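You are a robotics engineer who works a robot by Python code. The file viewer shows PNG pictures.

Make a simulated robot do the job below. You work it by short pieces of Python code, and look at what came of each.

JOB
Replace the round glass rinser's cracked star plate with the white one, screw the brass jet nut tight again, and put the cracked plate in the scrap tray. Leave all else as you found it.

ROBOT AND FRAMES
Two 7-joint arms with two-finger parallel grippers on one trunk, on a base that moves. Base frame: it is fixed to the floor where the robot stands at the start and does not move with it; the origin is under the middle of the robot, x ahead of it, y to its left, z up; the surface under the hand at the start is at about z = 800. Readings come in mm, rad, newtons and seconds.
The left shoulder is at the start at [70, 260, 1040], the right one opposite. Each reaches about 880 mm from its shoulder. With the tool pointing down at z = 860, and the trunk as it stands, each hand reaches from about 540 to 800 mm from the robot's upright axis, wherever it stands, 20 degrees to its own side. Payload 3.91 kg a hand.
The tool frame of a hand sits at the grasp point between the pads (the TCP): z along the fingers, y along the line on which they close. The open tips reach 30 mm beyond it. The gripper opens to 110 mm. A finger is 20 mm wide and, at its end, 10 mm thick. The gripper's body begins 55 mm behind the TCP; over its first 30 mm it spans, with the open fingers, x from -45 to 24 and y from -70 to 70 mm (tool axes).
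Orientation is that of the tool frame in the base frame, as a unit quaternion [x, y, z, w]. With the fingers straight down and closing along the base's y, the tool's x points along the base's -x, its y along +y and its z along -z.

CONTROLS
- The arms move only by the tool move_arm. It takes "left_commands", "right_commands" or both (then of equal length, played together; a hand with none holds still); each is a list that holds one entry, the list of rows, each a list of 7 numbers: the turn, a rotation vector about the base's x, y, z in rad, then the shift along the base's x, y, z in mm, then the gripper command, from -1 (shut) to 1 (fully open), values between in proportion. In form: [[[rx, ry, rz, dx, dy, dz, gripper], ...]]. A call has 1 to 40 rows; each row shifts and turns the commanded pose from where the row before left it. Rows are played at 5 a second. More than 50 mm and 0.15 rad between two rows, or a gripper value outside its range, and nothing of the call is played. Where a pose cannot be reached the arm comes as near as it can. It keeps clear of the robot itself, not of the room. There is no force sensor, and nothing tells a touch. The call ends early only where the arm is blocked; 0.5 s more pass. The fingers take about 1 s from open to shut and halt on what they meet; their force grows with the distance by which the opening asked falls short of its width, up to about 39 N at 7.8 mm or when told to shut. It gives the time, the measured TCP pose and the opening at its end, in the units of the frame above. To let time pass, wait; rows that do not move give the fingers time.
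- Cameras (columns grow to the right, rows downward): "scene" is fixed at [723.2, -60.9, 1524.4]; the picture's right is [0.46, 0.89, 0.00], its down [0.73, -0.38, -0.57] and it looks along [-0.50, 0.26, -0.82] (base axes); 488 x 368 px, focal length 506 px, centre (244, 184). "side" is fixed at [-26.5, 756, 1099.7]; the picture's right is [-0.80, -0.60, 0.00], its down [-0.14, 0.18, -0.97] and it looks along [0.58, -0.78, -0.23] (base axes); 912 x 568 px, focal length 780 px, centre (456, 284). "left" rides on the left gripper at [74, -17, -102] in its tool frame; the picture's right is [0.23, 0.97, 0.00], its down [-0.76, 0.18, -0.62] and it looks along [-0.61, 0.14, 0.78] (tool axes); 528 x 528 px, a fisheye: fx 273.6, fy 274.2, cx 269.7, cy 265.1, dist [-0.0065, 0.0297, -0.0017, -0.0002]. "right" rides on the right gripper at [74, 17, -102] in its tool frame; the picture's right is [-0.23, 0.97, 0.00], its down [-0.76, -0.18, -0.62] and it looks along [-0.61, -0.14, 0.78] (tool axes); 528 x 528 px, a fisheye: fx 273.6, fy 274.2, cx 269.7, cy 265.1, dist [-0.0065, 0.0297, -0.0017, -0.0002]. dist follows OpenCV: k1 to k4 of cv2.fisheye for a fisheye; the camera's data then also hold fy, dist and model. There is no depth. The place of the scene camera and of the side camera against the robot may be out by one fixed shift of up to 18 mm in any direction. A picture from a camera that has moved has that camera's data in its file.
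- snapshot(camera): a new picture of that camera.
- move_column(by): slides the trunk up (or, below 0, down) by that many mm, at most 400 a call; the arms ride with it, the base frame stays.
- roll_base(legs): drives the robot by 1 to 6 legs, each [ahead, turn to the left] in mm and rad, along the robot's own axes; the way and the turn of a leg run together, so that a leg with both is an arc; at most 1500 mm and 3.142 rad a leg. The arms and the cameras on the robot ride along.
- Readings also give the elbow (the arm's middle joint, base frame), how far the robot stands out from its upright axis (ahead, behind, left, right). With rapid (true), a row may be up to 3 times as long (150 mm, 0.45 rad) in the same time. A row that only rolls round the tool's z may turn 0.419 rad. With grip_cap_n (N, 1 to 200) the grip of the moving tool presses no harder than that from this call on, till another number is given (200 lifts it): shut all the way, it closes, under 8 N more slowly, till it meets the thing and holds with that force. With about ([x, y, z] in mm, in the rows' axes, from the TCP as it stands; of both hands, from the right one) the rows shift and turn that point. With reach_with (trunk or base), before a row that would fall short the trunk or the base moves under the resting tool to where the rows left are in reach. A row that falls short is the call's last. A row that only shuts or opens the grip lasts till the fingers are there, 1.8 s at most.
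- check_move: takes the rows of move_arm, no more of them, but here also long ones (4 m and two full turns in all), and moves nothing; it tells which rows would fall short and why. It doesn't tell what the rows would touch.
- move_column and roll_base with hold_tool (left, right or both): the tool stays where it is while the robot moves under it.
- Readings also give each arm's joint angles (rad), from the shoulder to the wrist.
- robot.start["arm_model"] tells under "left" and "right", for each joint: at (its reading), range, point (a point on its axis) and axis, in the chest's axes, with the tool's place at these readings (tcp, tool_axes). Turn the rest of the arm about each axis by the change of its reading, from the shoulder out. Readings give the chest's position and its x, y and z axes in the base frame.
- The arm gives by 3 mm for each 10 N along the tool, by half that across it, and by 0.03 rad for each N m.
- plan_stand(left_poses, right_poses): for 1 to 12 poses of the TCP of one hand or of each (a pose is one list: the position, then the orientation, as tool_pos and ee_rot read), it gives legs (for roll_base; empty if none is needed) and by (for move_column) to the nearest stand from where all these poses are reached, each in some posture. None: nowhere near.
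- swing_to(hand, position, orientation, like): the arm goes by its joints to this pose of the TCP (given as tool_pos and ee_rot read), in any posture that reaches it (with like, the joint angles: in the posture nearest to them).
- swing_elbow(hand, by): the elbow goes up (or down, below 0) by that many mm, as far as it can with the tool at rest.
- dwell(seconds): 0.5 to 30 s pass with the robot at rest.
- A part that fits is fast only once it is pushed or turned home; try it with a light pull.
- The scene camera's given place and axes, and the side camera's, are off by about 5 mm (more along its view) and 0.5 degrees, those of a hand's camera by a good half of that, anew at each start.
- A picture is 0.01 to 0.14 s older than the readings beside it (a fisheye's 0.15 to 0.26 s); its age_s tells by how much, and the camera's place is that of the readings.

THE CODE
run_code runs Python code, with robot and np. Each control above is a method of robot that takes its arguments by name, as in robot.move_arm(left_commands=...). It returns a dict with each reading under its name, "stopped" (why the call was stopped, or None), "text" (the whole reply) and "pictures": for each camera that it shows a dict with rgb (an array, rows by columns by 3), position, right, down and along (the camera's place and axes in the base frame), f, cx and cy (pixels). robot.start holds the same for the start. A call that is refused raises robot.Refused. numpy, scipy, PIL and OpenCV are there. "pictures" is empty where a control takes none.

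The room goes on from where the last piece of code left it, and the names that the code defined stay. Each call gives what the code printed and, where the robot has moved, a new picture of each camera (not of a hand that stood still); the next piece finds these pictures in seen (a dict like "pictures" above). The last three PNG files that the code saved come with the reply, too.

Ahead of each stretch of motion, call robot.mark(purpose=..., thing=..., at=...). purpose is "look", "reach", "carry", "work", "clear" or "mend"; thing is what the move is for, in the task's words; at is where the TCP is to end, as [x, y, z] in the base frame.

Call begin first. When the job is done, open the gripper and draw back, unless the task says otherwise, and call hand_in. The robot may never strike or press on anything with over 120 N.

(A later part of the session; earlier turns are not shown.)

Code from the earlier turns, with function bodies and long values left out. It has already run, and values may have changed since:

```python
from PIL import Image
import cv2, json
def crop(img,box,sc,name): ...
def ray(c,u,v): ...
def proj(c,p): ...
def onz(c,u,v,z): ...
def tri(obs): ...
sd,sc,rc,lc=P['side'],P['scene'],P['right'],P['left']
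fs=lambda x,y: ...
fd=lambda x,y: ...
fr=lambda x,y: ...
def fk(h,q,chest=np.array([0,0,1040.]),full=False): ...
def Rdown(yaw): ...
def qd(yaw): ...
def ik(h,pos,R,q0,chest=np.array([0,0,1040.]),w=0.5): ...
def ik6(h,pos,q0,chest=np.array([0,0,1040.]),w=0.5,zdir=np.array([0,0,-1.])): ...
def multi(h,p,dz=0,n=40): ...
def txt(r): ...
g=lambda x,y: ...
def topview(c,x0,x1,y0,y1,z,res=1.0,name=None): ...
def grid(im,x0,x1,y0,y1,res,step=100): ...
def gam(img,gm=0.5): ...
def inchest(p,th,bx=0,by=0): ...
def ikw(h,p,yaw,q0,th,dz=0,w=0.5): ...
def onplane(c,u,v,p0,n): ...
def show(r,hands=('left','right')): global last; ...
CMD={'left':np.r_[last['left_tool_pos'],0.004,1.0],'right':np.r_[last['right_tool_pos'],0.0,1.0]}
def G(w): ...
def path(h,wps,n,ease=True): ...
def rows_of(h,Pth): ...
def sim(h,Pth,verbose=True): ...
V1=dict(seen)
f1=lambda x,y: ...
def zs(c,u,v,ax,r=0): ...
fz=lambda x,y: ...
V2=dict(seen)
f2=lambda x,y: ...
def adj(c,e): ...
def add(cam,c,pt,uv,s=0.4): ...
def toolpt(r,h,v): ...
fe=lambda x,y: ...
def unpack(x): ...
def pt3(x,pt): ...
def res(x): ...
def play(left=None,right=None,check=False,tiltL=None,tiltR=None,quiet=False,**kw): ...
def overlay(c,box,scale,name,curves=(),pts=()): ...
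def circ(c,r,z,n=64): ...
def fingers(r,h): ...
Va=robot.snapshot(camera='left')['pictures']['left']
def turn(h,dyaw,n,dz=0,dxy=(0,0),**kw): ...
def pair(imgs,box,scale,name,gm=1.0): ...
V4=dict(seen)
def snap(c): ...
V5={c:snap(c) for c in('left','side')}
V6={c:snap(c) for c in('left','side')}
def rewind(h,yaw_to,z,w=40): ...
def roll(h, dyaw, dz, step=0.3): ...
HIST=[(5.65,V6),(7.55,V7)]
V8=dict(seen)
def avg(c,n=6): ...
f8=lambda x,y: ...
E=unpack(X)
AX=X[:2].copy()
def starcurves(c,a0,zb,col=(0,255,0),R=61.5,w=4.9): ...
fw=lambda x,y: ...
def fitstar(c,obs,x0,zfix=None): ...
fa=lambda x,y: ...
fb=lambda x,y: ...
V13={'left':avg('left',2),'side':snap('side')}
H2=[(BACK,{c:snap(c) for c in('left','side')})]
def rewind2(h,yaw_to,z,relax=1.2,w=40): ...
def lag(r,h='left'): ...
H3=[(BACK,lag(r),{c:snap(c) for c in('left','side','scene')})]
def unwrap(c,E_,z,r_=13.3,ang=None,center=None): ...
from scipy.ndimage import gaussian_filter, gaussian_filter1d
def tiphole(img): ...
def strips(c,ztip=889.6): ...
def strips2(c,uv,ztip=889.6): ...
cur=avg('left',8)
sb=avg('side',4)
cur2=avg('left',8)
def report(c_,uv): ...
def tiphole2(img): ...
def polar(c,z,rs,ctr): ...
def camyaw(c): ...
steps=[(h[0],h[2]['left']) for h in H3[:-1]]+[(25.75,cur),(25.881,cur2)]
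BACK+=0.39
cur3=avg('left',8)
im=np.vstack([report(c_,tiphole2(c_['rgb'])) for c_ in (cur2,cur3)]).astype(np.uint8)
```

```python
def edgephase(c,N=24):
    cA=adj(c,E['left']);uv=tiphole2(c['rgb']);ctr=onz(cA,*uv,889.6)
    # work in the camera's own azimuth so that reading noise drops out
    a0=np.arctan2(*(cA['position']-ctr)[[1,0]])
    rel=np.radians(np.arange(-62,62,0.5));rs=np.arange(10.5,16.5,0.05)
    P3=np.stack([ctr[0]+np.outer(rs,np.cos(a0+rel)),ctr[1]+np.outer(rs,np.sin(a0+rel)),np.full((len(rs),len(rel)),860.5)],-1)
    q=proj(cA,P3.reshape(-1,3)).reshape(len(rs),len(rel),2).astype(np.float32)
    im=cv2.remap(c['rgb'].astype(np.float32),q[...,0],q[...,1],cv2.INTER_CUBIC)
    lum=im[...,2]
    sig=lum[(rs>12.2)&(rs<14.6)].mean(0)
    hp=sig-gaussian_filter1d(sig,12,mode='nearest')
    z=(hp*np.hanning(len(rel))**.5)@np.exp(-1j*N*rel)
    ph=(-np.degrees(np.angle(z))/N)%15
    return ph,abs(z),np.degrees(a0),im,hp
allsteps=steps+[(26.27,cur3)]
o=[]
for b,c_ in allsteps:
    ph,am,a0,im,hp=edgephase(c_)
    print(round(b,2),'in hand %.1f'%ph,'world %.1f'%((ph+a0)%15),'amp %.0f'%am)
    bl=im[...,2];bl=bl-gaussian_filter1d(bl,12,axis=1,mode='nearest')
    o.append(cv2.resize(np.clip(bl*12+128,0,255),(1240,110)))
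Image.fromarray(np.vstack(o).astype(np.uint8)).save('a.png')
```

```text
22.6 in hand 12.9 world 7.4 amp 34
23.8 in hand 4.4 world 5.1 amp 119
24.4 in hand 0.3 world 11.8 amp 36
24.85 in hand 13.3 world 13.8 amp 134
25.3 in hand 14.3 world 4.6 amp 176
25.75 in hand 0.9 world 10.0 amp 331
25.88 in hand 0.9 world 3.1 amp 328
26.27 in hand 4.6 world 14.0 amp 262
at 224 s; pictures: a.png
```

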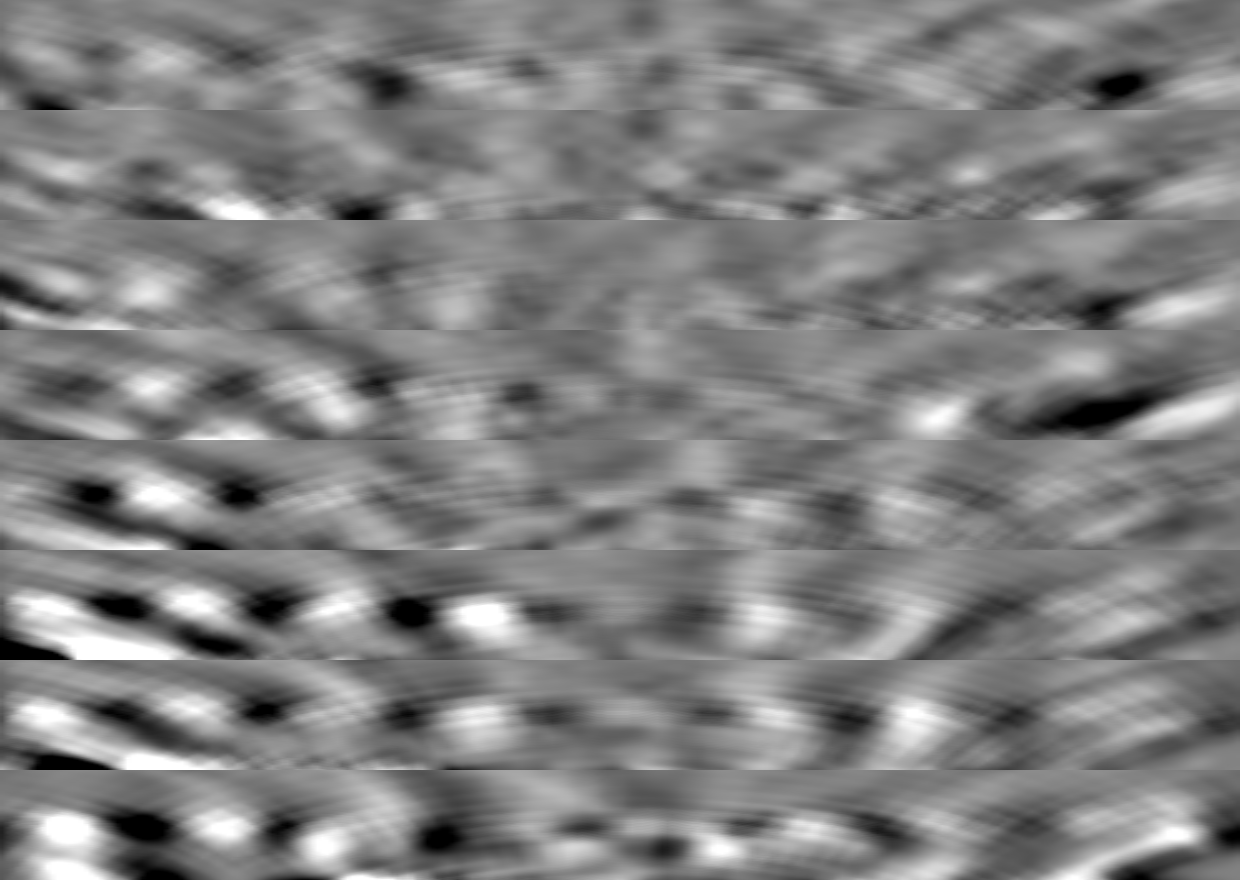

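```python
def tiphole2(img):
    gimg=gaussian_filter(img.astype(float).sum(2),0.7);sub=gimg[251:259,269:276]
    j,i=np.unravel_index(np.argmin(sub),sub.shape);j+=251;i+=269
    f=lambda a,b,c:0.5*(a-c)/(a-2*b+c)
    return i+f(gimg[j,i-1],gimg[j,i],gimg[j,i+1]),j+f(gimg[j-1,i],gimg[j,i],gimg[j+1,i])
o=[]
for b,c_ in [(0,Va),(1.5,V4['left']),(5.4,V5['left']),(5.65,V6['left'])]:
    ph,am,a0,im,hp=edgephase(c_)
    print(round(b,2),np.round(tiphole2(c_['rgb']),2),'in hand %.1f'%ph,'world %.1f'%((ph+a0)%15),'amp %.0f'%am)
    bl=im[...,2];bl=bl-gaussian_filter1d(bl,12,axis=1,mode='nearest')
    o.append(cv2.resize(np.clip(bl*12+128,0,255),(1240,110)))
Image.fromarray(np.vstack(o).astype(np.uint8)).save('a.png')
# nut tip height against the rinser's rim, from the hand camera
def rimfit(c,zr=838.0):
    cA=adj(c,E['left']);a0=np.arctan2(*(cA['position'][:2]-AX)[[1,0]])
    ang=a0+np.radians(np.arange(-100,101,2.));rs=np.arange(66,80,0.05)
    P3=np.stack([AX[0]+np.outer(rs,np.cos(ang)),AX[1]+np.outer(rs,np.sin(ang)),np.full((len(rs),len(ang)),zr)],-1)
    q=proj(cA,P3.reshape(-1,3)).reshape(len(rs),len(ang),2).astype(np.float32)
    return cv2.remap(c['rgb'],q[...,0],q[...,1],cv2.INTER_CUBIC)
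pair([V2['side']['rgb'],V4['side']['rgb'],H3[2][2]['side']['rgb'],H3[3][2]['side']['rgb'],H3[4][2]['side']['rgb'],sb['rgb']],(543,310,561,348),16,'b.png',.8)
for nm,s in [('orig',V2['side']),('orig0',sd),('-1.5',V4['side']),('24.4',H3[2][2]['side']),('24.85',H3[3][2]['side']),('25.3',H3[4][2]['side']),('25.75',sb)]:
    a=s['rgb'].astype(float)
    print(nm,(a[312:319,549:554,2]).mean(1).round(0),(a[342:349,549:554,2]).mean(1).round(0))
```

```text
0 [271.77 255.84] in hand 8.9 world 0.0 amp 166
1.5 [271.73 256.31] in hand 6.3 world 8.5 amp 128
5.4 [271.59 256.39] in hand 3.4 world 4.4 amp 117
5.65 [271.6  256.22] in hand 4.5 world 4.5 amp 86
orig [22. 56. 54.  2. 64.  2.  2.] [ 4.  1.  0. 22. 31. 13. 14.]
orig0 [ 77.  80.  67.  12. 130.  11.   4.] [ 4.  0.  0. 38. 50. 20. 21.]
-1.5 [62. 67. 34.  4. 88.  3.  4.] [ 4.  4.  4.  0. 30. 26. 21.]
24.4 [63. 65. 46.  3. 83.  1.  1.] [ 6.  6. 12. 76. 91. 75. 72.]
24.85 [63. 66. 50.  3. 97.  1.  1.] [  6.   7.  11.  84. 100.  73.  73.]
25.3 [65. 64. 54.  3. 90.  1.  2.] [  6.   7.   9.  74. 101.  69.  66.]
25.75 [63. 61. 56.  5. 45. 11. 11.] [13.  6.  7. 55. 82. 57. 57.]
at 224 s; pictures: a.png, b.png
```

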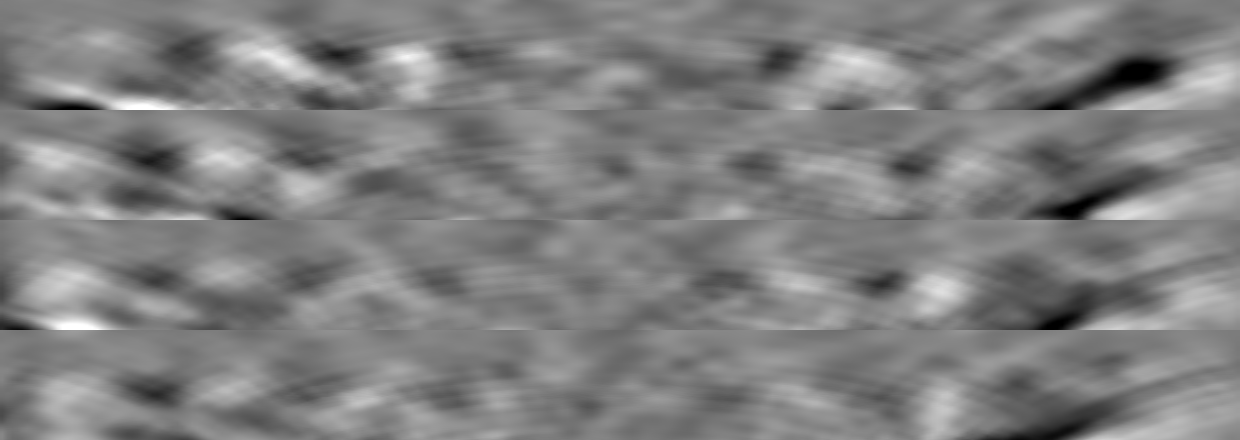

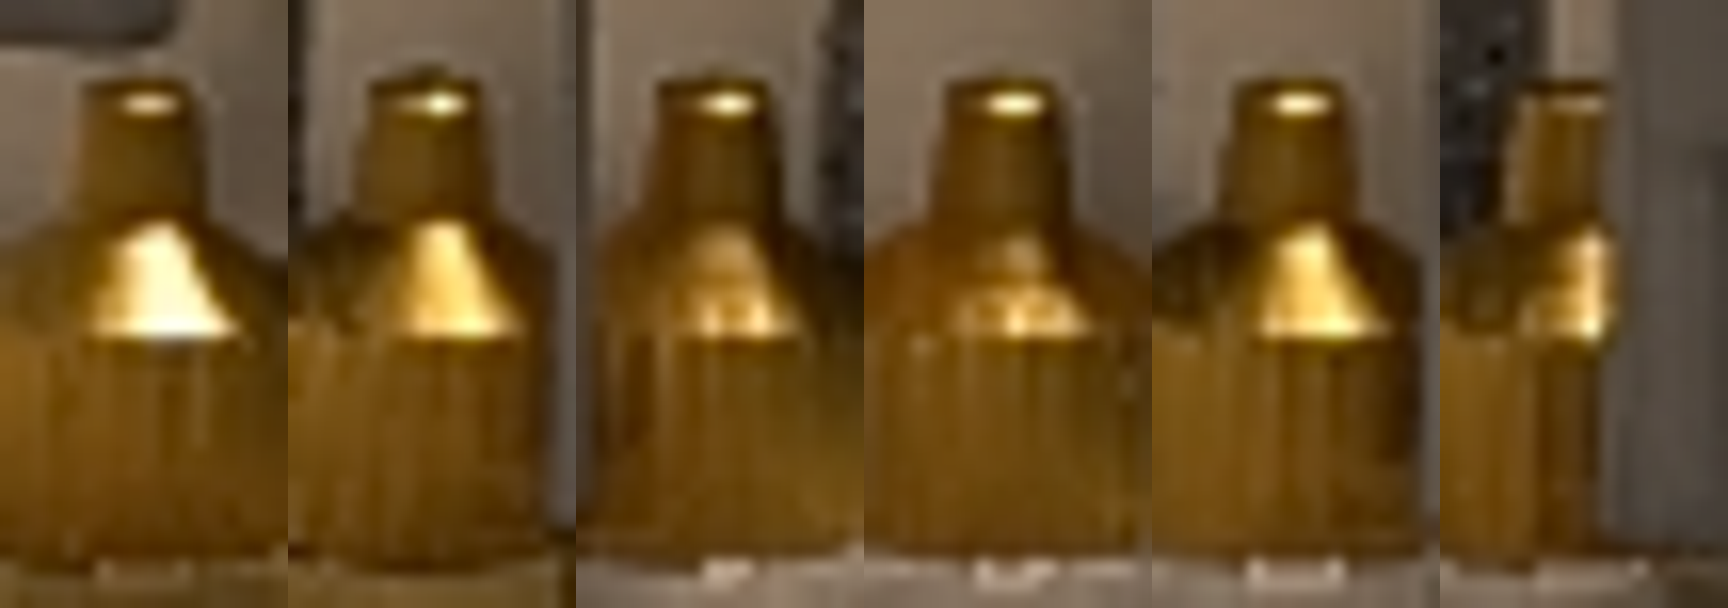

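```python
r=turn('left',-0.131,2);BACK+=0.131
cur4=avg('left',8)
o=[]
for b,c_ in [(25.88,cur2),(26.27,cur3),(BACK,cur4)]:
    ph,am,a0,im,hp=edgephase(c_)
    print(round(b,2),np.round(tiphole2(c_['rgb']),2),'in hand %.1f'%ph,'world %.1f'%((ph+a0)%15),'amp %.0f'%am)
    bl=im[...,2];bl=bl-gaussian_filter1d(bl,12,axis=1,mode='nearest')
    o.append(cv2.resize(np.clip(bl*12+128,0,255),(1240,110)))
Image.fromarray(np.vstack(o).astype(np.uint8)).save('a.png')
pair([cur3['rgb'],cur4['rgb']],(240,190,306,270),13,'b.png',.8)
print('read lag %.4f'%((camyaw(cur4)-CMD['left'][3]+np.pi)%(2*np.pi)-np.pi))
```

```text
stopped: None t 225.0
left [367.4  44.4 893.4] yaw 0.582 tilt [0.0, 0.0] w 26.5 [ 2.38 -0.28 -2.02  1.89 -0.67  0.54 -2.24]
  meas-cmd left [-1.4  -0.05  1.43] dyaw 0.001
25.88 [272.08 253.7 ] in hand 0.9 world 3.1 amp 328
26.27 [272.17 253.51] in hand 4.6 world 14.0 amp 262
26.4 [272.25 253.54] in hand 4.3 world 6.4 amp 258
read lag 0.0024
at 225 s; pictures: scene, left, side, a.png, b.png
```

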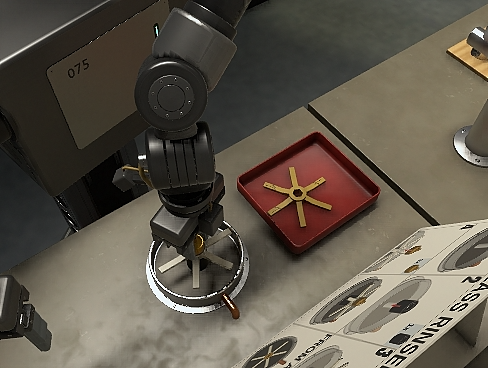

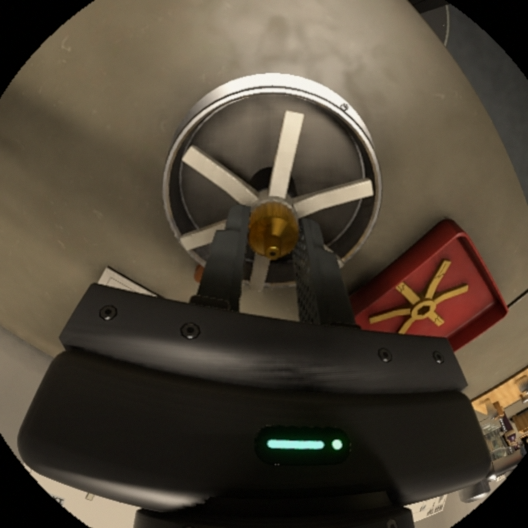

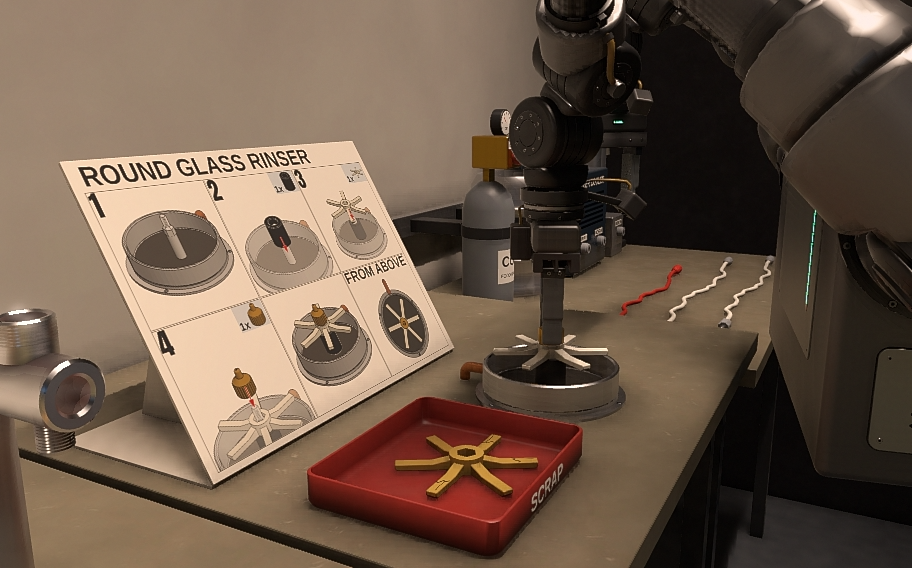

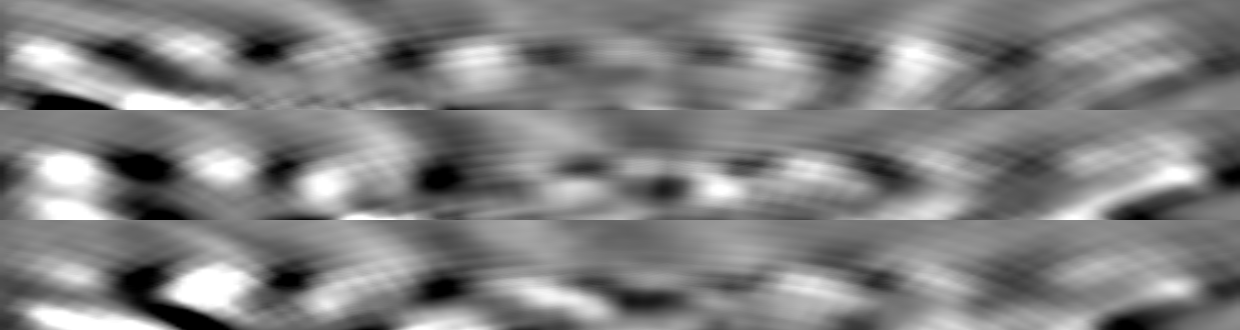

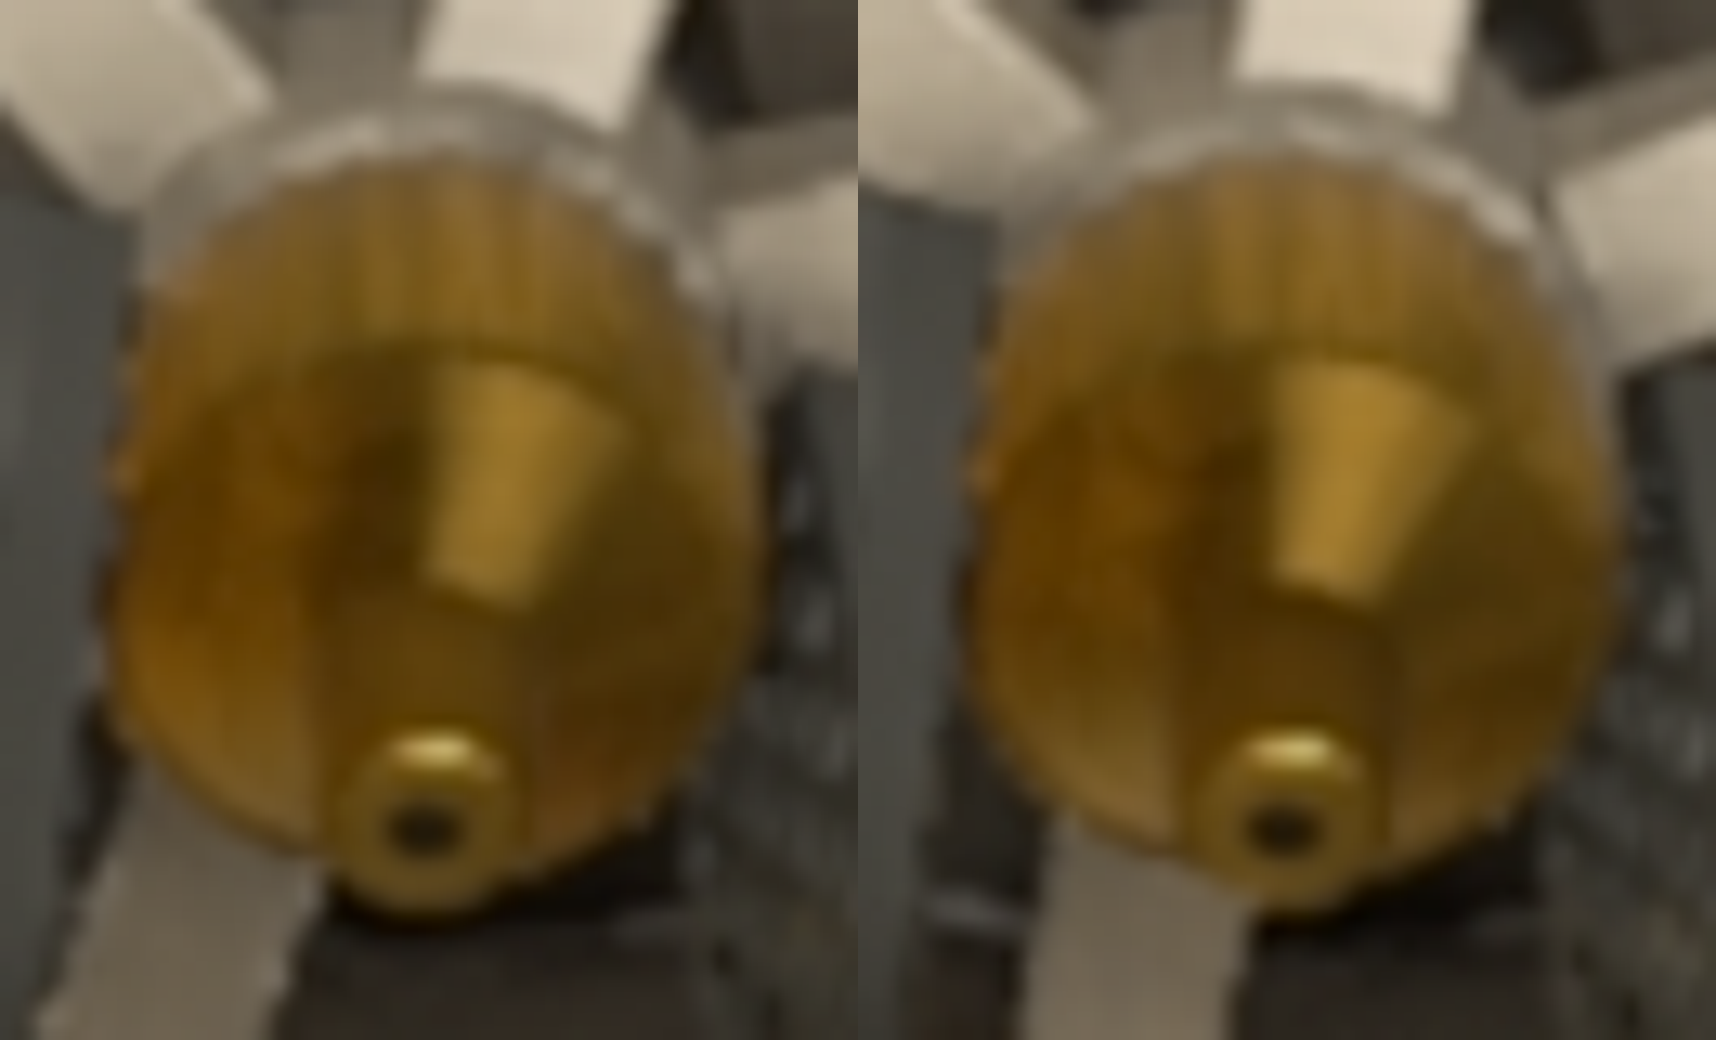

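```python
def tipedge(s):
    a=s['rgb'].astype(float);B=a[...,2];Rr=a[...,0]
    out=[]
    for u in (549,550,551,552,553):
        col=B[303:320,u];rr=Rr[303:320,u]
        ratio=col/np.maximum(rr,1)
        idx=np.where(ratio<0.3)[0]
        if len(idx)==0 or idx[0]<3: continue
        j=idx[0];bg=col[j-3]
        if bg<45: continue
        out.append(303+j-2+np.clip(col[j-2]/bg,0,1.1)+np.clip(col[j-1]/bg,0,1.1)+np.clip(col[j]/bg,0,1))
    return np.round(out,2)
print('orig',tipedge(sd),tipedge(V1['side']),tipedge(V8['side']) if False else '')
print(1.5,tipedge(V4['side']));print(5.4,tipedge(V5['side']))
for b,h in HIST: print('out',round(b,2),tipedge(h['side']))
print('in 0',tipedge(V13['side']))
for b,h in H2: print('in',round(b,2),tipedge(h['side']))
for b,l,h in H3: print('in',round(b,2),tipedge(h['side']))
```

```text
orig [315.06 314.82 315.   315.25 315.15] [315.01 314.76 314.73 314.89 314.86] 
1.5 [314.92 314.62 314.26 314.37 314.97]
5.4 [313.99 313.86 313.72 313.89 314.  ]
out 5.65 [314.1  313.79 313.54 313.93 313.93]
out 7.55 [313.8  313.2  312.97 313.   313.52]
out 9.45 []
out 11.3 [313.03 312.57 312.23 312.25 312.49]
out 13.2 [312.33 312.13 312.02 311.93 312.22]
out 15.1 []
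out 16.95 [311.85 310.74 310.62 310.77 310.71]
out 18.25 [310.97 310.62 310.6  310.72 310.75]
out 19.7 [310.1  310.61 310.38 310.53 310.41]
out 21.15 [310.18 309.81]
out 22.6 [310.24 309.84 309.48 309.73 309.68]
out 24.5 [309.61 309.49 309.38 309.47 309.37]
out 26.4 []
out 28.25 [307.91 307.63 307.41 307.29 307.38]
in 0 [309.72 309.4  309.34 309.28 309.38]
in 5.65 []
in 5.65 [310.84 310.62 310.48 310.58 310.65]
in 11.3 []
in 11.3 [312.25 311.84 311.77 311.84 311.78]
in 16.95 []
in 16.95 [313.15 312.89 312.84 313.16 312.89]
in 22.6 []
in 22.6 [314.54 314.21 314.17 314.21]
in 23.8 []
in 24.4 [314.94 314.83 314.56 314.82 314.85]
in 24.85 [315.09 314.8  314.64 314.95 314.92]
in 25.3 [315.03 314.79 314.79 314.77 314.81]
in 25.75 [314.84 314.84 314.8 ]
at 225 s; pictures: none, as the robot has not moved
```

```python
r=turn('left',-0.62,6,check=True);BACK+=0.62
cur5=avg('left',8);s5_=avg('side',4)
o=[]
for b,c_ in [(26.27,cur3),(26.4,cur4),(BACK,cur5)]:
    ph,am,a0,im,hp=edgephase(c_)
    print(round(b,2),np.round(tiphole2(c_['rgb']),2),'in hand %.1f'%ph,'world %.1f'%((ph+a0)%15),'amp %.0f'%am)
    bl=im[...,2];bl=bl-gaussian_filter1d(bl,12,axis=1,mode='nearest')
    o.append(cv2.resize(np.clip(bl*12+128,0,255),(1240,110)))
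Image.fromarray(np.vstack(o).astype(np.uint8)).save('a.png')
pair([cur4['rgb'],cur5['rgb']],(240,190,306,270),13,'b.png',.8)
pair([sd['rgb'],H3[3][2]['side']['rgb'],s5_['rgb']],(533,308,571,358),15,'c.png',.8)
print('read lag %.4f'%((camyaw(cur5)-CMD['left'][3]+np.pi)%(2*np.pi)-np.pi),tipedge(s5_))
```

```text
stopped: None t 226.6
left [368.3  42.8 892.8] yaw -0.038 tilt [-0.0, -0.002] w 27.3 [ 2.39 -0.28 -2.03  1.88 -0.66  0.55 -2.86]
  meas-cmd left [-0.5  -1.65  0.83] dyaw 0.001
26.27 [272.17 253.51] in hand 4.6 world 14.0 amp 262
26.4 [272.25 253.54] in hand 4.3 world 6.4 amp 258
27.02 [272.51 253.07] in hand 13.2 world 9.7 amp 155
read lag 0.0036 []
at 227 s; pictures: scene, left, side, a.png, b.png, c.png
```

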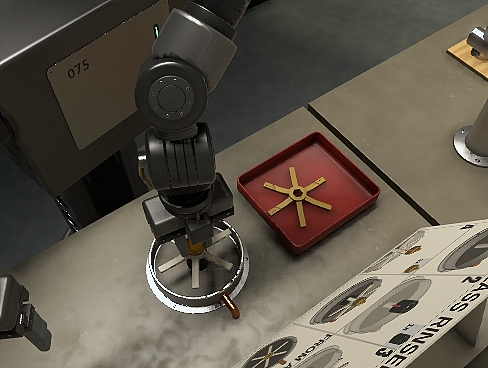

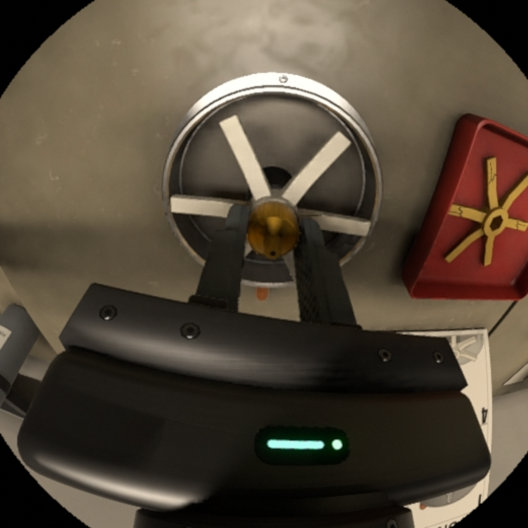

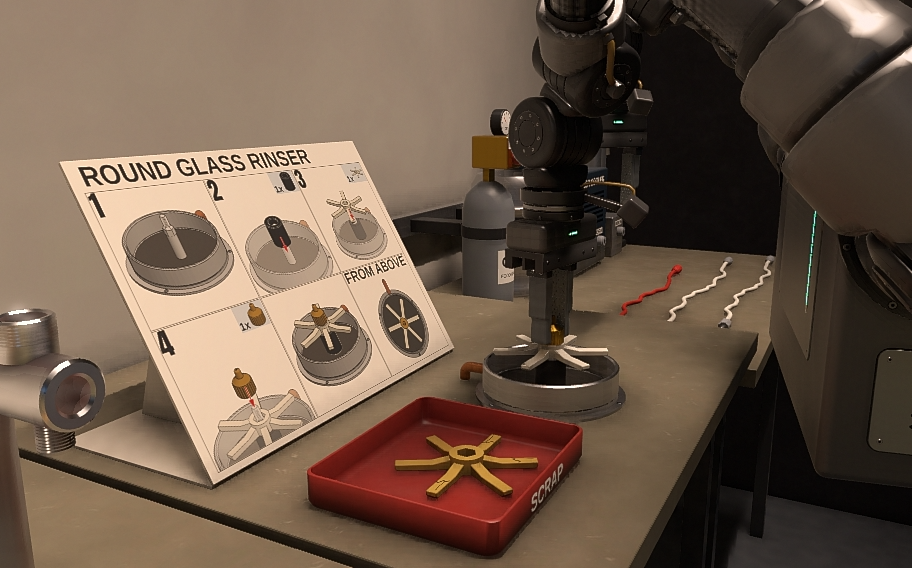

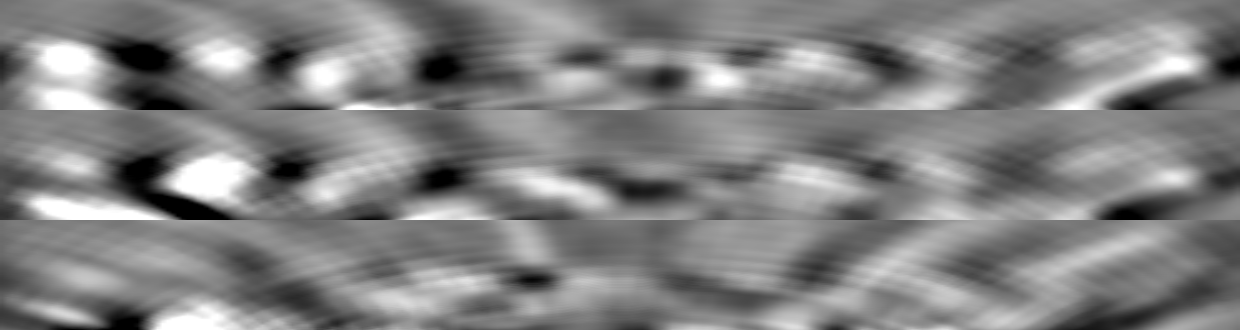

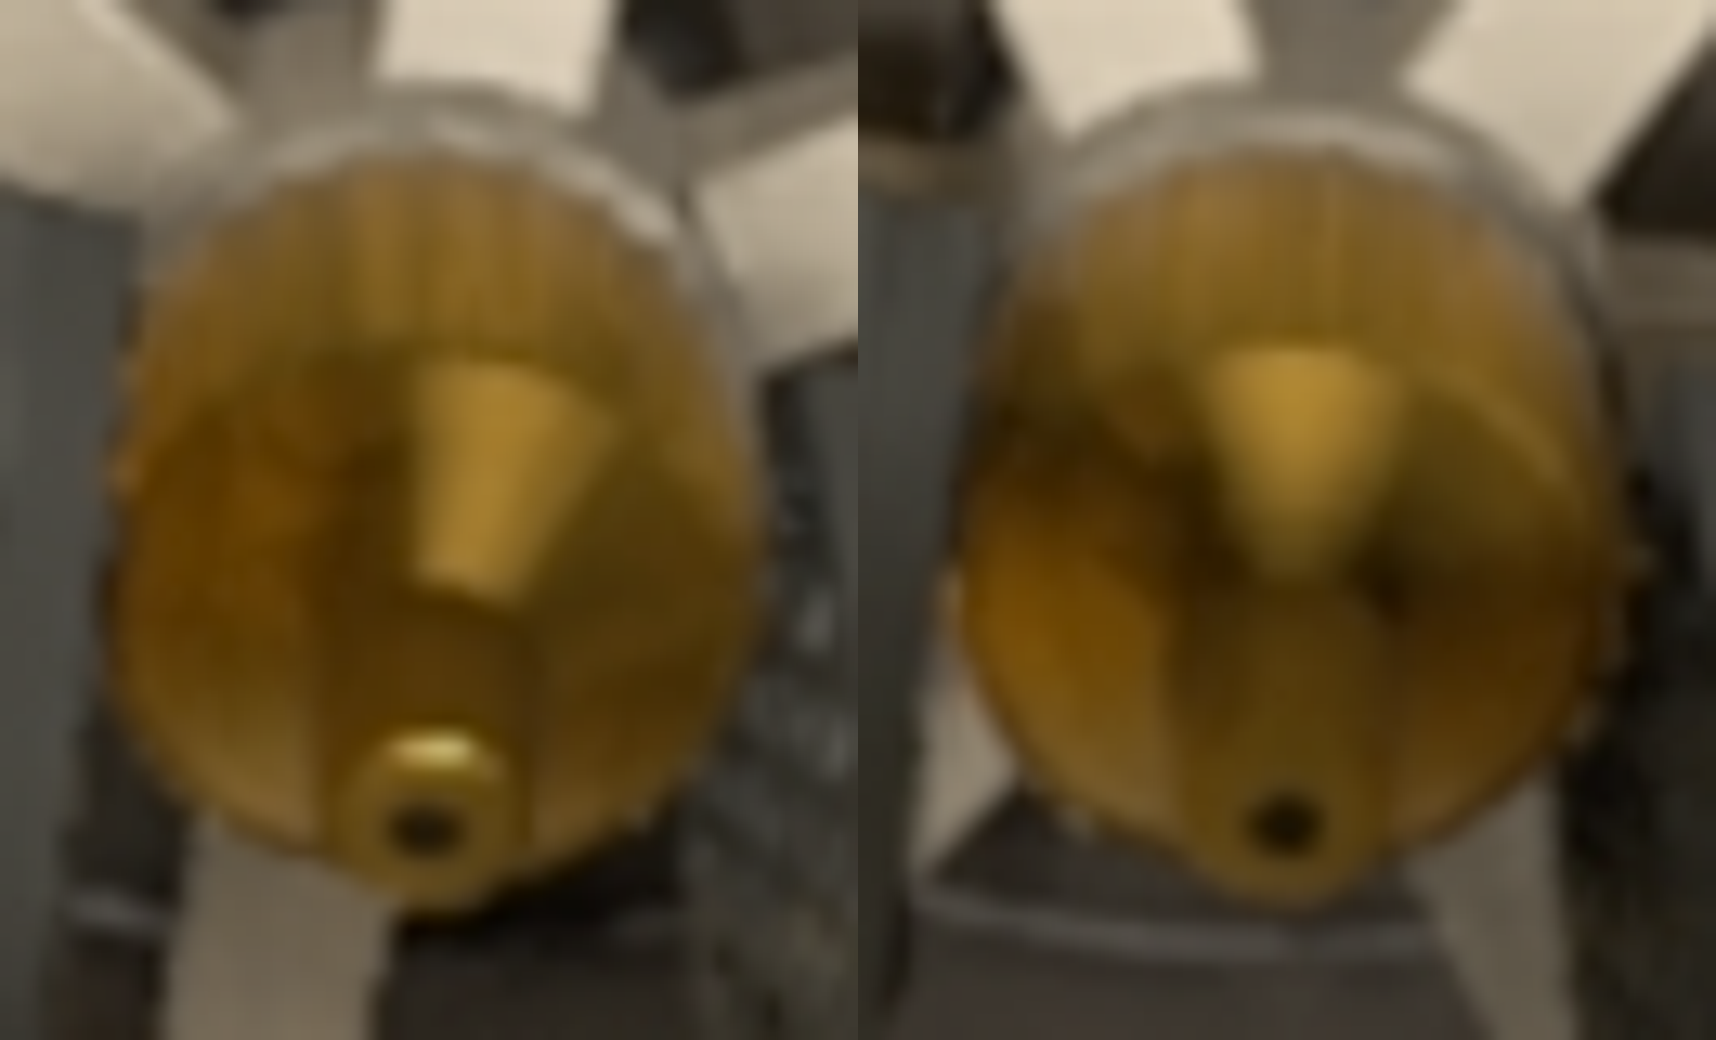

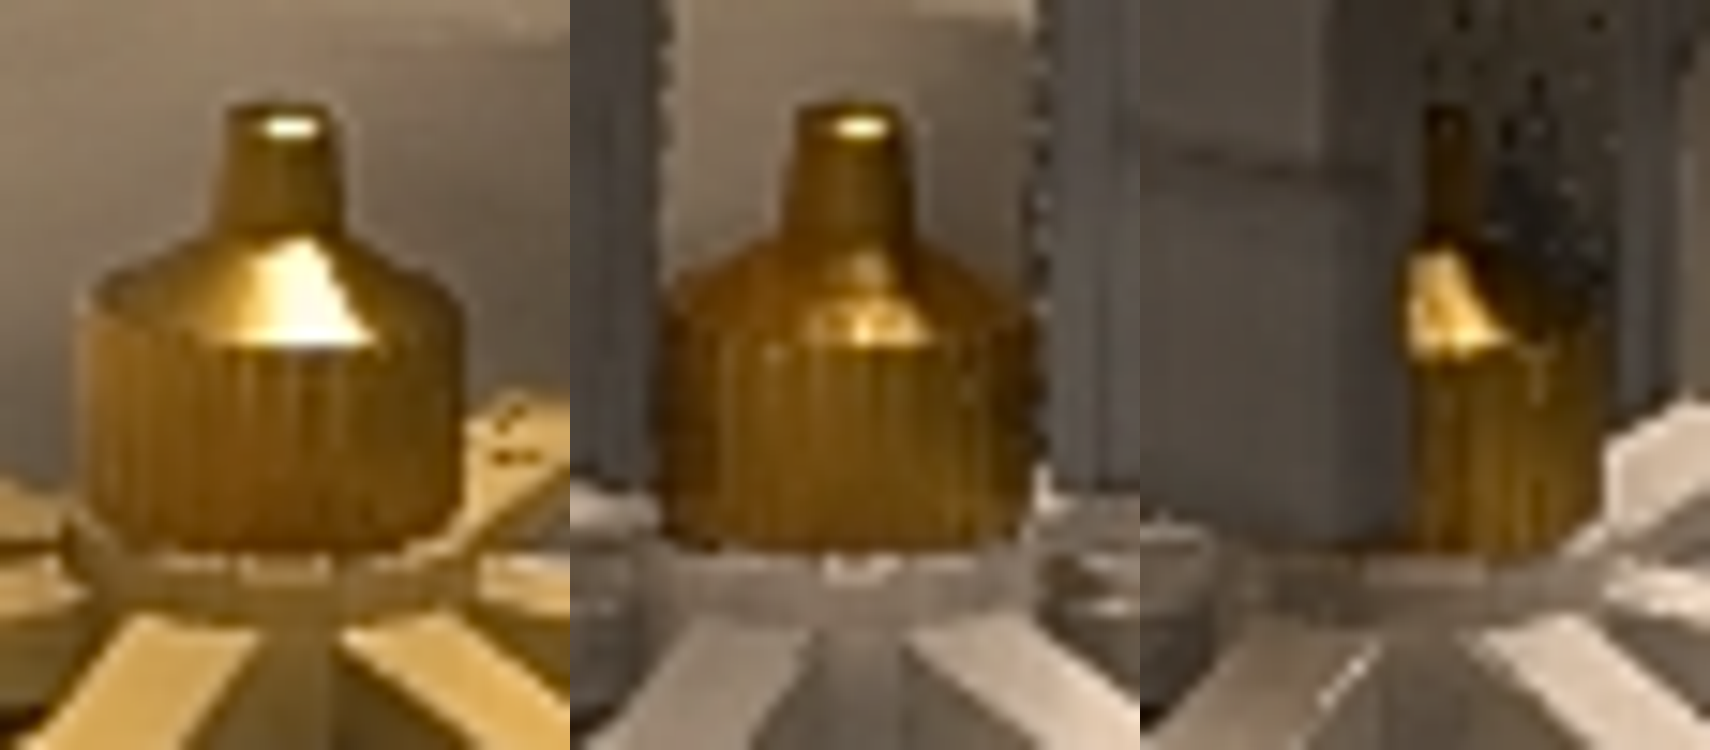

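```python
r=turn('left',0,2,dz=4.0)
s6_=avg('side',3);cur6=avg('left',3)
pair([s5_['rgb'],s6_['rgb']],(528,305,576,362),15,'a.png',.8)
print(tiphole2(cur6['rgb']))
```

```text
stopped: None t 227.2
left [368.3  42.8 892.8] yaw -0.042 tilt [-0.0, -0.002] w 26.7 [ 2.39 -0.28 -2.02  1.89 -0.66  0.54 -2.86]
  meas-cmd left [-0.5  -1.65 -3.17] dyaw -0.003
(np.float64(272.5947578750413), np.float64(252.56526155423435))
at 227 s; pictures: scene, side, a.png
```

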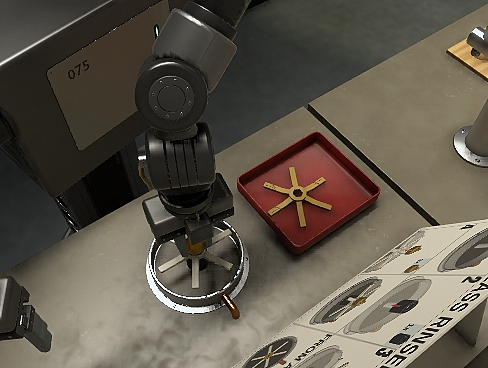

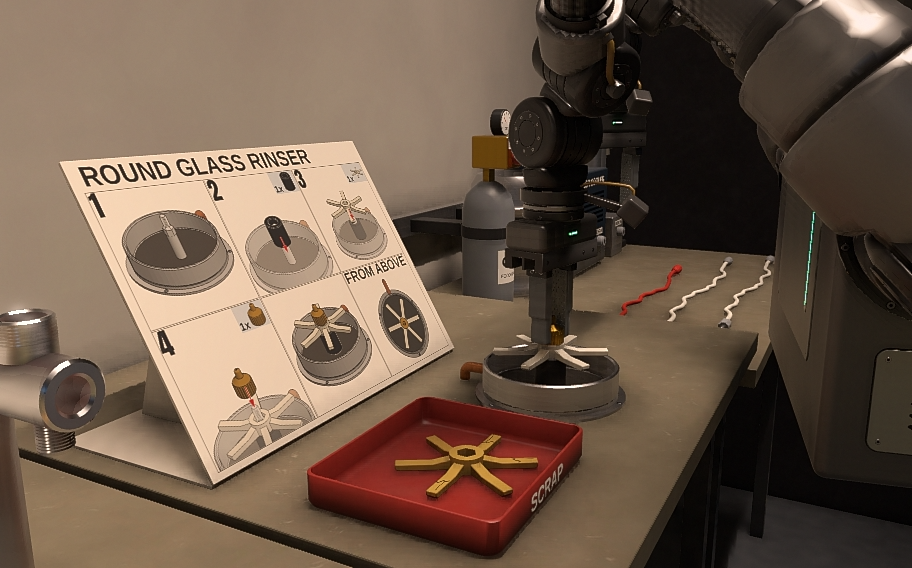

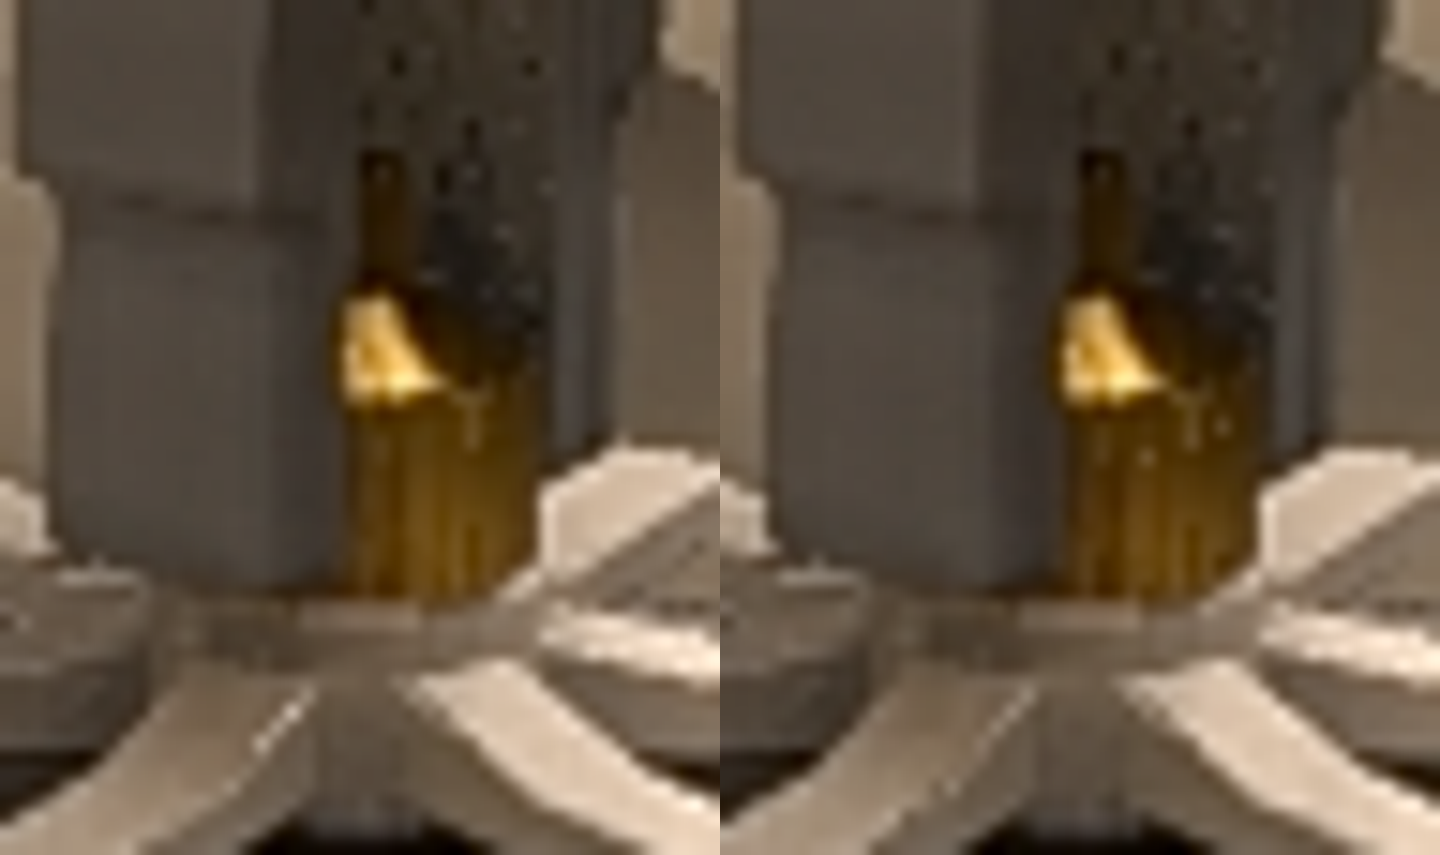

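```python
robot.mark(purpose='clear',thing='brass jet nut',at=[385,140,1020])
c=CMD['left'].copy();c[4]=G(55)
r0=CMD['left'].copy();CMD['left']=c
PL=path('left',[[368.8,44.5,935,c[3],G(70)],[375,80,990,c[3]+0.35,G(100)],[385,140,1020,c[3]+0.75,1.0]],11)
CMD['left']=r0
PL=np.vstack([c,PL]);sim('left',PL)
r=play(PL,check=True)
sF=avg('side',4);cF=avg('scene',4)
pair([sd['rgb'],sF['rgb']],(485,305,620,385),6,'a.png',.8)
pair([sc['rgb'],cF['rgb']],(135,200,265,330),6,'b.png')
pair([sd['rgb'],sF['rgb']],(533,308,571,358),18,'c.png',.8)
print(tipedge(sd),tipedge(sF))
```

```text
sim left worst 0.0 end [ 2.54 -0.   -2.    1.84 -0.86  0.82 -2.42]
stopped: None t 230.4
left [ 385.4  141.4 1021.9] yaw 0.711 tilt [0.0038, 0.0014] w 110.0 [ 2.53  0.   -1.99  1.84 -0.87  0.81 -2.42]
  meas-cmd left [0.4 1.4 1.9] dyaw 0.000
[315.06 314.82 315.   315.25 315.15] [315.2  314.91 314.87 315.2  315.09]
at 230 s; pictures: scene, left, side, a.png, b.png, c.png
```

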